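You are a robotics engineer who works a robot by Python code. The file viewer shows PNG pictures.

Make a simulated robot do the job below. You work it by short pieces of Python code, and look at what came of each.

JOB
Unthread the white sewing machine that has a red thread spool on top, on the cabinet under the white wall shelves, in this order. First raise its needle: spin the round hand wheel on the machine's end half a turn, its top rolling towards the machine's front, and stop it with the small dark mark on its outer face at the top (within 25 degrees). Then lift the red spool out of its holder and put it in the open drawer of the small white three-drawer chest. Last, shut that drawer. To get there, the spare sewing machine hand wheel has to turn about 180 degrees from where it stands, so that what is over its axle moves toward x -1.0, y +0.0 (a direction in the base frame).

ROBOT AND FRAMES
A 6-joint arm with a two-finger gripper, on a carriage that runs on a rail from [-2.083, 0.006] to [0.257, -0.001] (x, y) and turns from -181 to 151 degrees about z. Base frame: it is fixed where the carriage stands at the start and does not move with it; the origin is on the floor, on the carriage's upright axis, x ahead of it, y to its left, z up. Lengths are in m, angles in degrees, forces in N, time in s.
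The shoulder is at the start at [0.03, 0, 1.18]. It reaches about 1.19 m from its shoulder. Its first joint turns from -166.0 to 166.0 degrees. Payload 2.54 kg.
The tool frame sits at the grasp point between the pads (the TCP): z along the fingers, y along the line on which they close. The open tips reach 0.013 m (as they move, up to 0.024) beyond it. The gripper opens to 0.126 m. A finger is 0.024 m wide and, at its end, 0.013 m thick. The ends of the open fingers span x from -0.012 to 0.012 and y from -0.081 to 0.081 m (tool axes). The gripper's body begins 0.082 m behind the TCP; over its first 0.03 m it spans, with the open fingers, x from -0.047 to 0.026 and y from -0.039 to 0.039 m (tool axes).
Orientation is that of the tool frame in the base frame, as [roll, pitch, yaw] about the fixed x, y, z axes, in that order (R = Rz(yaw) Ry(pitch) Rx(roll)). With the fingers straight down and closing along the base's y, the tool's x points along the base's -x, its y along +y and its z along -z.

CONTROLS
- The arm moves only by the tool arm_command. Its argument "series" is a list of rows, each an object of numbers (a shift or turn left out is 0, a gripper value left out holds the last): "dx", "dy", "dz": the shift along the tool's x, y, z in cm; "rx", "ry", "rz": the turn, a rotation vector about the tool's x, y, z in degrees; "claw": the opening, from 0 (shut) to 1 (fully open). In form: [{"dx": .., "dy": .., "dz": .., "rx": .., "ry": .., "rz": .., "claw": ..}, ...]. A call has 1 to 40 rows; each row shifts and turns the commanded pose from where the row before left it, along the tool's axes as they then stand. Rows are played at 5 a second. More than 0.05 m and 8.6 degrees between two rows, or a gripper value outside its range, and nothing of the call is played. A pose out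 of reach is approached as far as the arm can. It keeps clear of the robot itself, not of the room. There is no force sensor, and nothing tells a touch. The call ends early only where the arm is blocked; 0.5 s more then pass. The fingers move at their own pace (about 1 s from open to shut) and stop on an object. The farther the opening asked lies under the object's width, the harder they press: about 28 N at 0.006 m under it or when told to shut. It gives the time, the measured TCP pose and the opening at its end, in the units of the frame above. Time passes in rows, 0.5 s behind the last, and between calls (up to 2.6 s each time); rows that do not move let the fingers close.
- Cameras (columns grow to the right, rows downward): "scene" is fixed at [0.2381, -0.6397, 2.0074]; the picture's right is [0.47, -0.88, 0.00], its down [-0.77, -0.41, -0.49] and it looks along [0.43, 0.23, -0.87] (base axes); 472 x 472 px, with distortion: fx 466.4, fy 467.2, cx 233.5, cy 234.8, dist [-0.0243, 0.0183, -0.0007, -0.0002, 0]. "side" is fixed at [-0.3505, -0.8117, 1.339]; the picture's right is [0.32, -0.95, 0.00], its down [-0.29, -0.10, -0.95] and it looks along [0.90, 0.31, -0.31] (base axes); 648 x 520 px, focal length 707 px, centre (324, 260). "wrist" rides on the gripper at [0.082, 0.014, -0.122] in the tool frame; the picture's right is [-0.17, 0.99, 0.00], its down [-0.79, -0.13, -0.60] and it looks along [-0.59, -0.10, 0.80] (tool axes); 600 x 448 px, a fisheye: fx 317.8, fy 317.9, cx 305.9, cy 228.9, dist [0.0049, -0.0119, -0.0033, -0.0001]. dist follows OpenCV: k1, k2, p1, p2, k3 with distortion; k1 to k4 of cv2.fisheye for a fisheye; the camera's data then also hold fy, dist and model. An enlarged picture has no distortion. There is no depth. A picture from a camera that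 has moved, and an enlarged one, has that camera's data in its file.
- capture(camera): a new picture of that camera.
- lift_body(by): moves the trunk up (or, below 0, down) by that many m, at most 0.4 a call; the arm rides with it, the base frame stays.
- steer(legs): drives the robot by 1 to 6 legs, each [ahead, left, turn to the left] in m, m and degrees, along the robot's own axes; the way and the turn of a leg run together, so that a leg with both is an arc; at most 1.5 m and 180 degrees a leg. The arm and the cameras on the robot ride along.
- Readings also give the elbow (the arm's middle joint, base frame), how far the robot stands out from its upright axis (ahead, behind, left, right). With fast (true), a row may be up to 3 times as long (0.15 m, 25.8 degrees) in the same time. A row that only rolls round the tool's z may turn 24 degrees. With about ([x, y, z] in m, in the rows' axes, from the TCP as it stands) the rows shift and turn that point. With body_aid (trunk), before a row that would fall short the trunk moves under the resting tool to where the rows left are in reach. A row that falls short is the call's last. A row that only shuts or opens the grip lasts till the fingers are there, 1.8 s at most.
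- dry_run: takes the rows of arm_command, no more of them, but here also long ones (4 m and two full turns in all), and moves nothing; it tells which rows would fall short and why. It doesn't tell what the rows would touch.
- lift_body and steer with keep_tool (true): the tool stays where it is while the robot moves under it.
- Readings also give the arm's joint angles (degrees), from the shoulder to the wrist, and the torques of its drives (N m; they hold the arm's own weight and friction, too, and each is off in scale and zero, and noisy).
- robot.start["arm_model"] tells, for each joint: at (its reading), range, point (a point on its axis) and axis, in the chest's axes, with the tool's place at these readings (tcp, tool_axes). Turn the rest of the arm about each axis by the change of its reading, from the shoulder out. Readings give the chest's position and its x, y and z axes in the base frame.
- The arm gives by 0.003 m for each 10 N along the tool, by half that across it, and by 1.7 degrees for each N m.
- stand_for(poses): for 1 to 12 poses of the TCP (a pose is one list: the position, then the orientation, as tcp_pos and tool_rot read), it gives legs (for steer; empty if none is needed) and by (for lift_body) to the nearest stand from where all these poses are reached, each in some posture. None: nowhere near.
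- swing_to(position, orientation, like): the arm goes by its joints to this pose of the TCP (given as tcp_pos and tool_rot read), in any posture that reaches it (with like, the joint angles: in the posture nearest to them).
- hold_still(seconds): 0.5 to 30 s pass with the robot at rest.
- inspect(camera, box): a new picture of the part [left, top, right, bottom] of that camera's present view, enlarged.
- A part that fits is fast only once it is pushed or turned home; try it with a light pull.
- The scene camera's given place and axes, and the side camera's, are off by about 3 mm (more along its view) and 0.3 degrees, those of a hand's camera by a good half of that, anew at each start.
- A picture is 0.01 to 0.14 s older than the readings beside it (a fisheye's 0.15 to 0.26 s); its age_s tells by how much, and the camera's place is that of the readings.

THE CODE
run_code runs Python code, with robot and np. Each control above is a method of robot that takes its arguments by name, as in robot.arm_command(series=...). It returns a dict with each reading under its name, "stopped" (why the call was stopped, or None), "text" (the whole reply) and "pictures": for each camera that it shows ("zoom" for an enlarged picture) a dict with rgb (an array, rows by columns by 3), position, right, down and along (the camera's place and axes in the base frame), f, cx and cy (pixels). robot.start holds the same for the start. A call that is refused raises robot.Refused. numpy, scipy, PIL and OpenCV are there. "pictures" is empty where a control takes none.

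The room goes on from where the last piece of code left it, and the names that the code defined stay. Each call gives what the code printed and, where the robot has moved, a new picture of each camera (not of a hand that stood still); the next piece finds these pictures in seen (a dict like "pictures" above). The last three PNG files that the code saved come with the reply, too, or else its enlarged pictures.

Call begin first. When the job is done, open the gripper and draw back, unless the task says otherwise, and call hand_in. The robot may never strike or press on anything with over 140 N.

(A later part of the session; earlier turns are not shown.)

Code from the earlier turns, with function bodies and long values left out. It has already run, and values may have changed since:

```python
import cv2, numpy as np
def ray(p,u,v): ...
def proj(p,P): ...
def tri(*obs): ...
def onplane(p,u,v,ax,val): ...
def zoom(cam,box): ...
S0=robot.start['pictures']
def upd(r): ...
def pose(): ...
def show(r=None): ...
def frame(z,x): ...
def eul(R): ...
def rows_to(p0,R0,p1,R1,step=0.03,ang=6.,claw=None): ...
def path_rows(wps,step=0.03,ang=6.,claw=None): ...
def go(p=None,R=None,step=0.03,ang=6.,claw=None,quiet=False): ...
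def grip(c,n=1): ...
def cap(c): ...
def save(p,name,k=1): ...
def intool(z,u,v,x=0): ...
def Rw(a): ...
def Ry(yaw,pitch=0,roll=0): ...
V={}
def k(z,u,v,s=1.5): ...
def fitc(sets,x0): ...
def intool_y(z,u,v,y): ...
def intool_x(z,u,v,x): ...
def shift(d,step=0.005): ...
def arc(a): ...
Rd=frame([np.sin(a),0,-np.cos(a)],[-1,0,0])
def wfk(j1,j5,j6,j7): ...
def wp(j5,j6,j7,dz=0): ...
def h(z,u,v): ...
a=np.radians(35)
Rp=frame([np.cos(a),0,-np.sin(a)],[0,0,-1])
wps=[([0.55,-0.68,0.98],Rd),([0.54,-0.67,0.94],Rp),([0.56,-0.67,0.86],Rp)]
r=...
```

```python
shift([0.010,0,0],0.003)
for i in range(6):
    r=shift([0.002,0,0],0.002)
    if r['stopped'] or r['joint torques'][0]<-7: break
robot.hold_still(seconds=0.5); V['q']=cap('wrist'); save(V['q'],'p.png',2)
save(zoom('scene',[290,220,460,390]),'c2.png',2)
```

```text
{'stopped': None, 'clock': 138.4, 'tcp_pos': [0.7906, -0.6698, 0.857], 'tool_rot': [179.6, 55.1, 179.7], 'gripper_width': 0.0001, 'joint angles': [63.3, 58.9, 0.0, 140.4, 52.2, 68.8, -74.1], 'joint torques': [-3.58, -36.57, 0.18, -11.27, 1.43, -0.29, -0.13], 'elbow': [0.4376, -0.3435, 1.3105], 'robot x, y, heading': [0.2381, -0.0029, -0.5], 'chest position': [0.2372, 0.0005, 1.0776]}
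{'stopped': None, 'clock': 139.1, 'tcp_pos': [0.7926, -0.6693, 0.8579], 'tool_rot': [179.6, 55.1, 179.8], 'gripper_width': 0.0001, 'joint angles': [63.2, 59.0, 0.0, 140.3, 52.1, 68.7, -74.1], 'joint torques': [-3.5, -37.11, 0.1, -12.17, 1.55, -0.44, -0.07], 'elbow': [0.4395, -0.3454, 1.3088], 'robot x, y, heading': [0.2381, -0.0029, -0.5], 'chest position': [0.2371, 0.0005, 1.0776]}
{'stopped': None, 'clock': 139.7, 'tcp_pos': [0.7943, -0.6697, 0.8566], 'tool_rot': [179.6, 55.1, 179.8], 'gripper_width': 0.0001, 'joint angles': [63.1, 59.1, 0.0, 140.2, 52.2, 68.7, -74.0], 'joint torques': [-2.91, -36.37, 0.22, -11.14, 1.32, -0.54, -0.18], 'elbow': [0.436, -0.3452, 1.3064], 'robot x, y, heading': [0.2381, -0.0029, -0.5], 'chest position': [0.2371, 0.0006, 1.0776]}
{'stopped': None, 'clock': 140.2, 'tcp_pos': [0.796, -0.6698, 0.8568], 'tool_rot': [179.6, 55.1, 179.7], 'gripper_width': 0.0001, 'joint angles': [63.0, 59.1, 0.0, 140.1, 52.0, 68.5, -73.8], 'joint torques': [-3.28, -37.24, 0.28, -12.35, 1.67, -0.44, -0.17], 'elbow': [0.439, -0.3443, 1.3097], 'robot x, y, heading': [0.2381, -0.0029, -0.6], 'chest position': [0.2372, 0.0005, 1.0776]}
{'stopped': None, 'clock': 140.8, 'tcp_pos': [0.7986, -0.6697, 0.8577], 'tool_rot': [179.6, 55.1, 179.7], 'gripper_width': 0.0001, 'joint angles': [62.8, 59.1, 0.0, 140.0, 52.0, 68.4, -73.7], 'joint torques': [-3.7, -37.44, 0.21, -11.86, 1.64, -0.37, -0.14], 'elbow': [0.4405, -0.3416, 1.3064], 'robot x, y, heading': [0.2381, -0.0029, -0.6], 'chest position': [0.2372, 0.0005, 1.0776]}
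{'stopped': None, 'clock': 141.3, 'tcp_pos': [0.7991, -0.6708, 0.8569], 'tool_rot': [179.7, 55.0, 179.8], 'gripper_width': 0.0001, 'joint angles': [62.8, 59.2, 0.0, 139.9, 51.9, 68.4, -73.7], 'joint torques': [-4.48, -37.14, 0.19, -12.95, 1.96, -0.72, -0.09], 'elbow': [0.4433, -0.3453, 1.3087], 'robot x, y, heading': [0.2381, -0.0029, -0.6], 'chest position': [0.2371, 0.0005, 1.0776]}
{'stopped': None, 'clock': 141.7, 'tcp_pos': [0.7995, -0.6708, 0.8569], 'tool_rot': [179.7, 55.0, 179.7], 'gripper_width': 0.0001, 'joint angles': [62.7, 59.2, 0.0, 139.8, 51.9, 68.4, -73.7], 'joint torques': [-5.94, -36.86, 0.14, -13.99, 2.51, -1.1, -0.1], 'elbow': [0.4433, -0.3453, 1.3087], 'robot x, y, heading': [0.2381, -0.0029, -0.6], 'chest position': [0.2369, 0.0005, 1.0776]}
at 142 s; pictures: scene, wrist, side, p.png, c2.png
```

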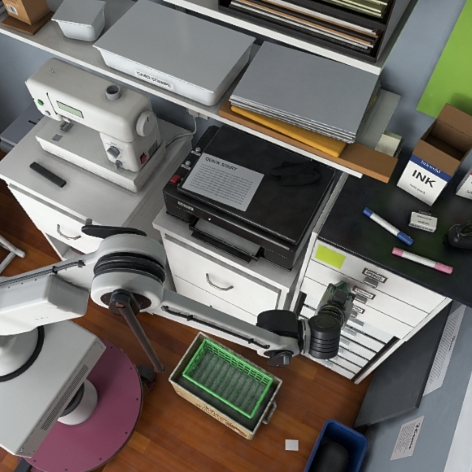

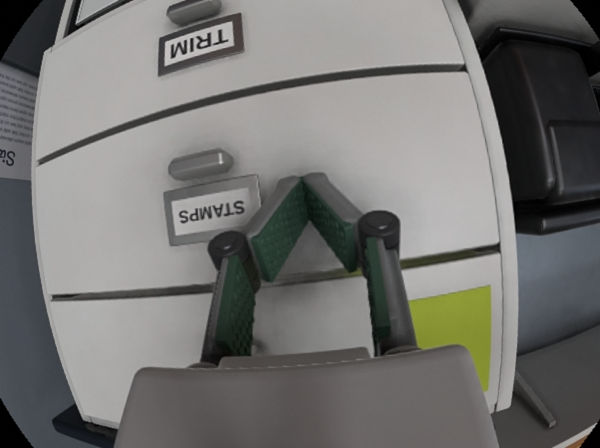

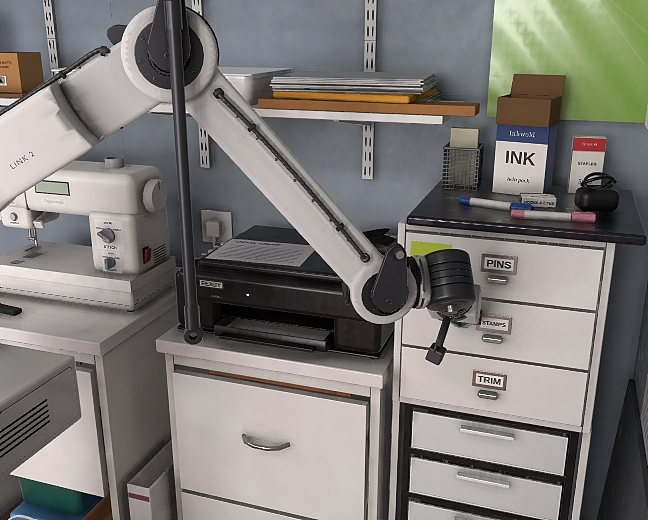

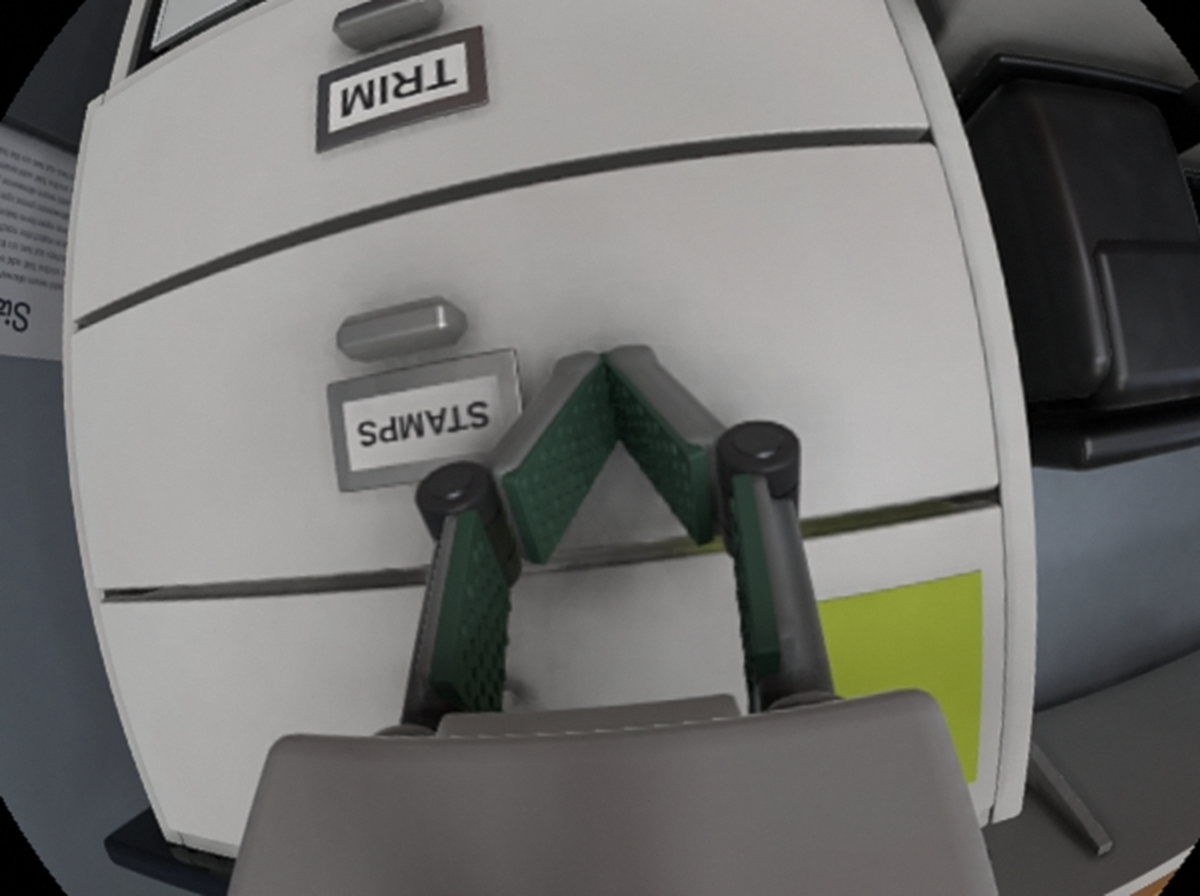

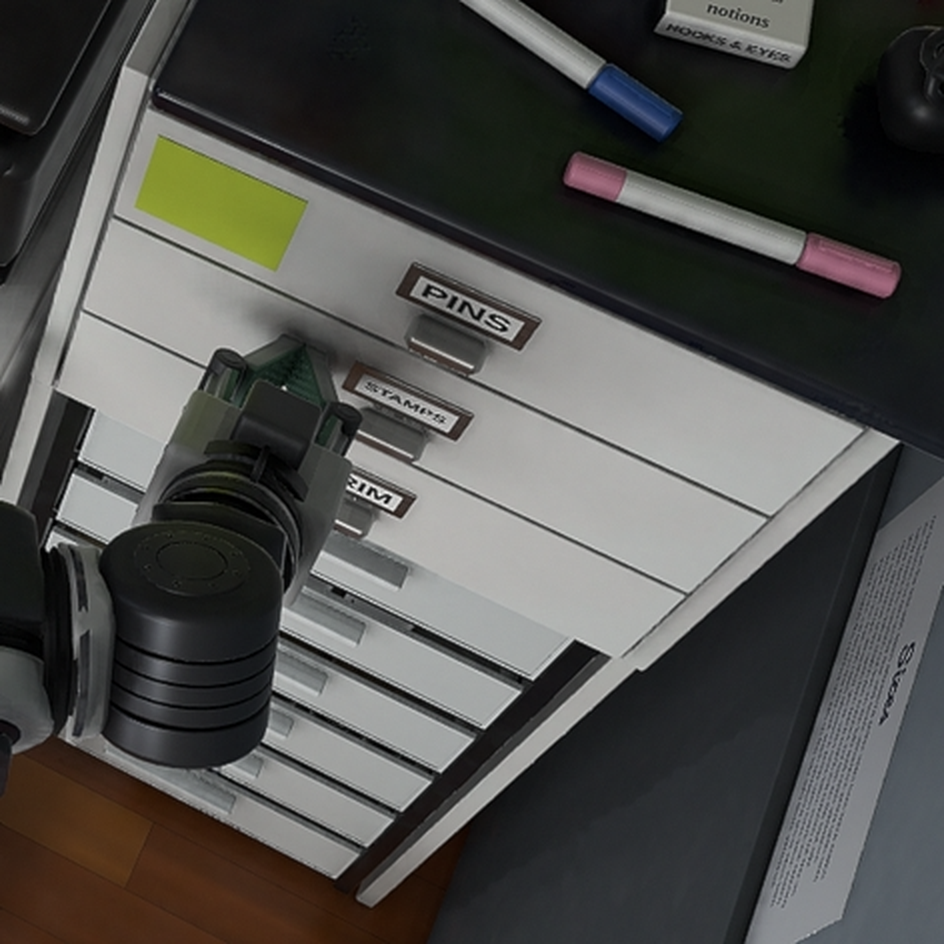

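```python
shift([-0.06,0,0],0.012)
go([0.58,-0.65,0.95],Rp,step=0.03,quiet=True)
go([0.50,-0.52,1.08],Rd,step=0.03,claw=1.0)
r=upd(robot.steer(legs=[[-0.2,0,0]])); show()
robot.hold_still(seconds=3)
zw=zoom('side',[85,130,193,238]); save(zw,'w.png')
a=onplane(zw,423,240,1,0.0065)
e1=cap('scene')['rgb']; e2=cap('side')['rgb']
save(np.hstack([S0['scene']['rgb'],e1,np.clip(np.abs(e1.astype(int)-S0['scene']['rgb'])*3,0,255).astype(np.uint8)]),'cmp.png')
save(zoom('scene',[290,220,460,390]),'c2.png',1.5)
```

```text
{'stopped': None, 'clock': 143.7, 'tcp_pos': [0.7452, -0.672, 0.8576], 'tool_rot': [179.7, 55.0, 179.7], 'gripper_width': 0.0001, 'joint angles': [66.7, 57.3, 0.0, 142.5, 52.8, 71.6, -76.3], 'joint torques': [-0.45, -37.37, 0.16, -11.21, 1.18, -0.27, -0.19], 'elbow': [0.4138, -0.3471, 1.322], 'robot x, y, heading': [0.2381, -0.0029, -0.5], 'chest position': [0.2374, 0.0005, 1.0776]}
{'stopped': None, 'clock': 147.9, 'tcp_pos': [0.5003, -0.5204, 1.0805], 'tool_rot': [-179.6, 5.2, -179.9], 'gripper_width': 0.1247, 'joint angles': [67.5, 12.5, 0.0, 118.9, 4.5, 87.6, -68.1], 'joint torques': [-1.37, -21.86, 0.14, -14.44, 0.17, -0.03, -0.12], 'elbow': [0.3042, -0.0885, 1.5148], 'robot x, y, heading': [0.2381, -0.0029, -0.5], 'chest position': [0.2373, 0.0003, 1.0776]}
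{'stopped': None, 'clock': 149.8, 'tcp_pos': [0.3018, -0.5171, 1.0816], 'tool_rot': [-179.6, 5.0, -179.7], 'gripper_width': 0.1247, 'joint angles': [67.5, 12.4, 0.0, 118.9, 4.5, 87.7, -68.1], 'joint torques': [-0.85, -21.45, 0.21, -14.57, 0.13, -0.1, -0.19], 'elbow': [0.1054, -0.0877, 1.5169], 'robot x, y, heading': [0.0442, -0.0001, -0.4], 'chest position': [0.0393, -0.0004, 1.0781]}
at 153 s; pictures: scene, wrist, side, w.png, cmp.png, c2.png
```

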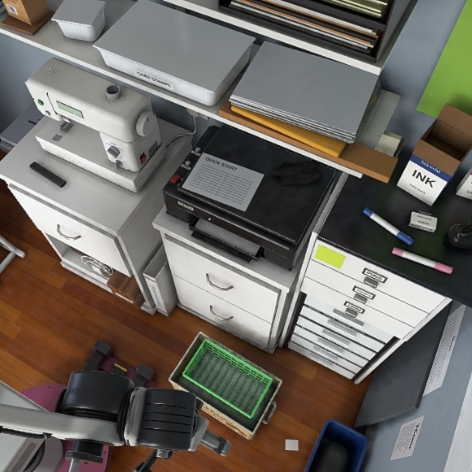

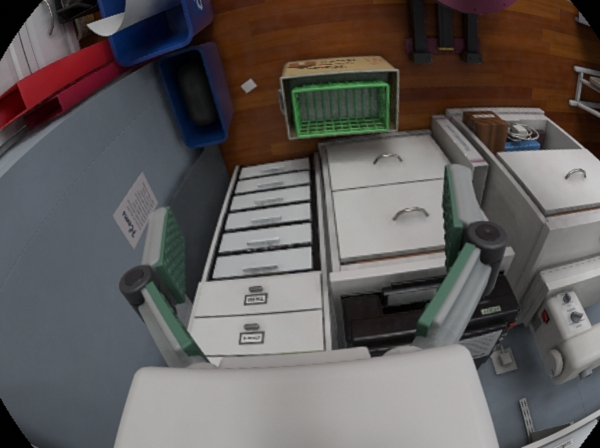

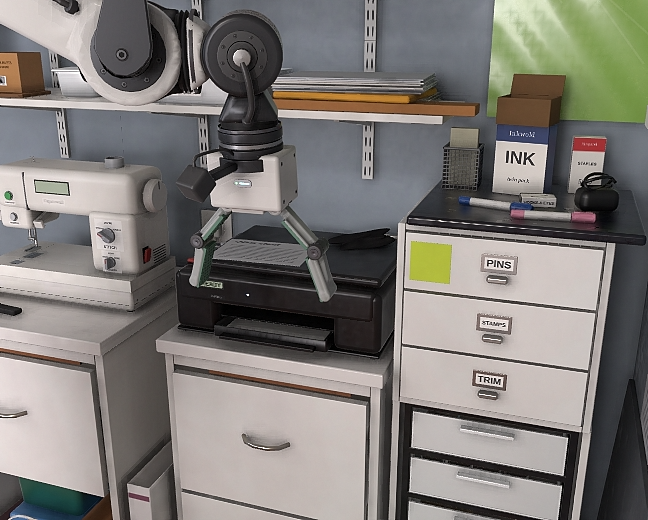

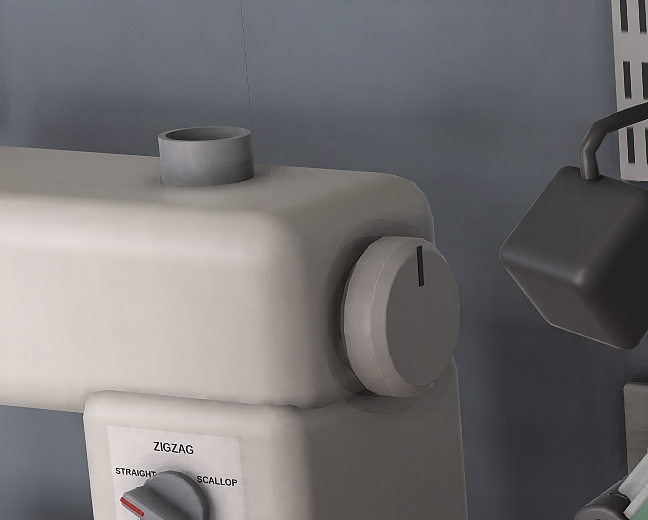

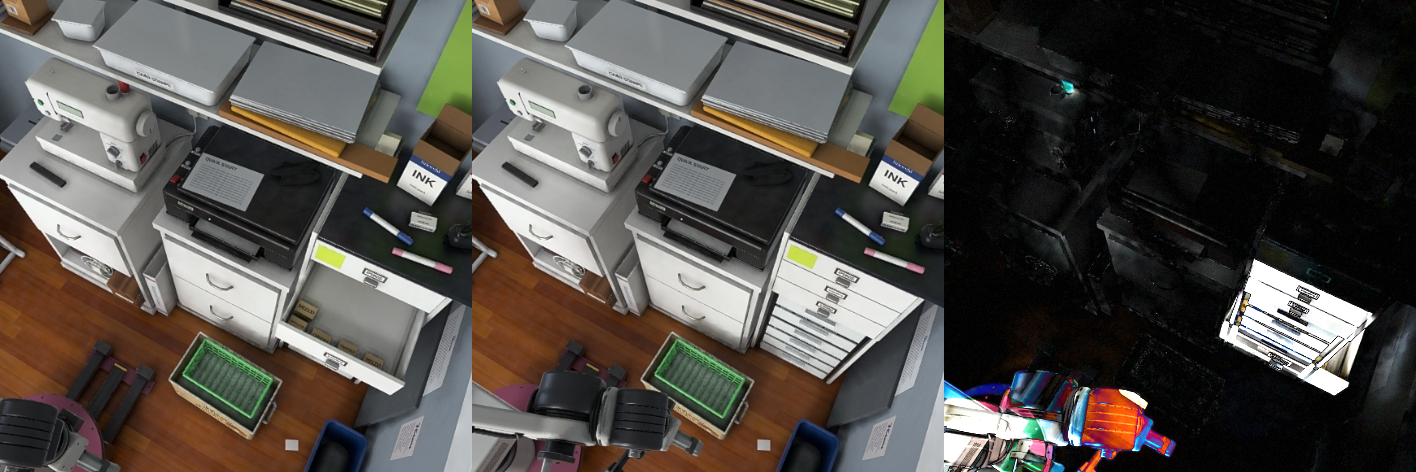

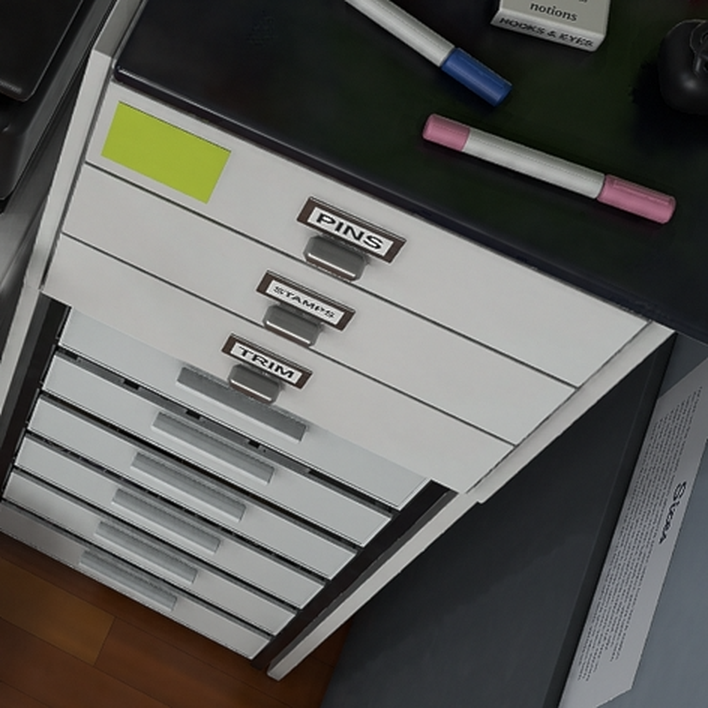

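Request:
hand_in()

```text
Handed in.
```

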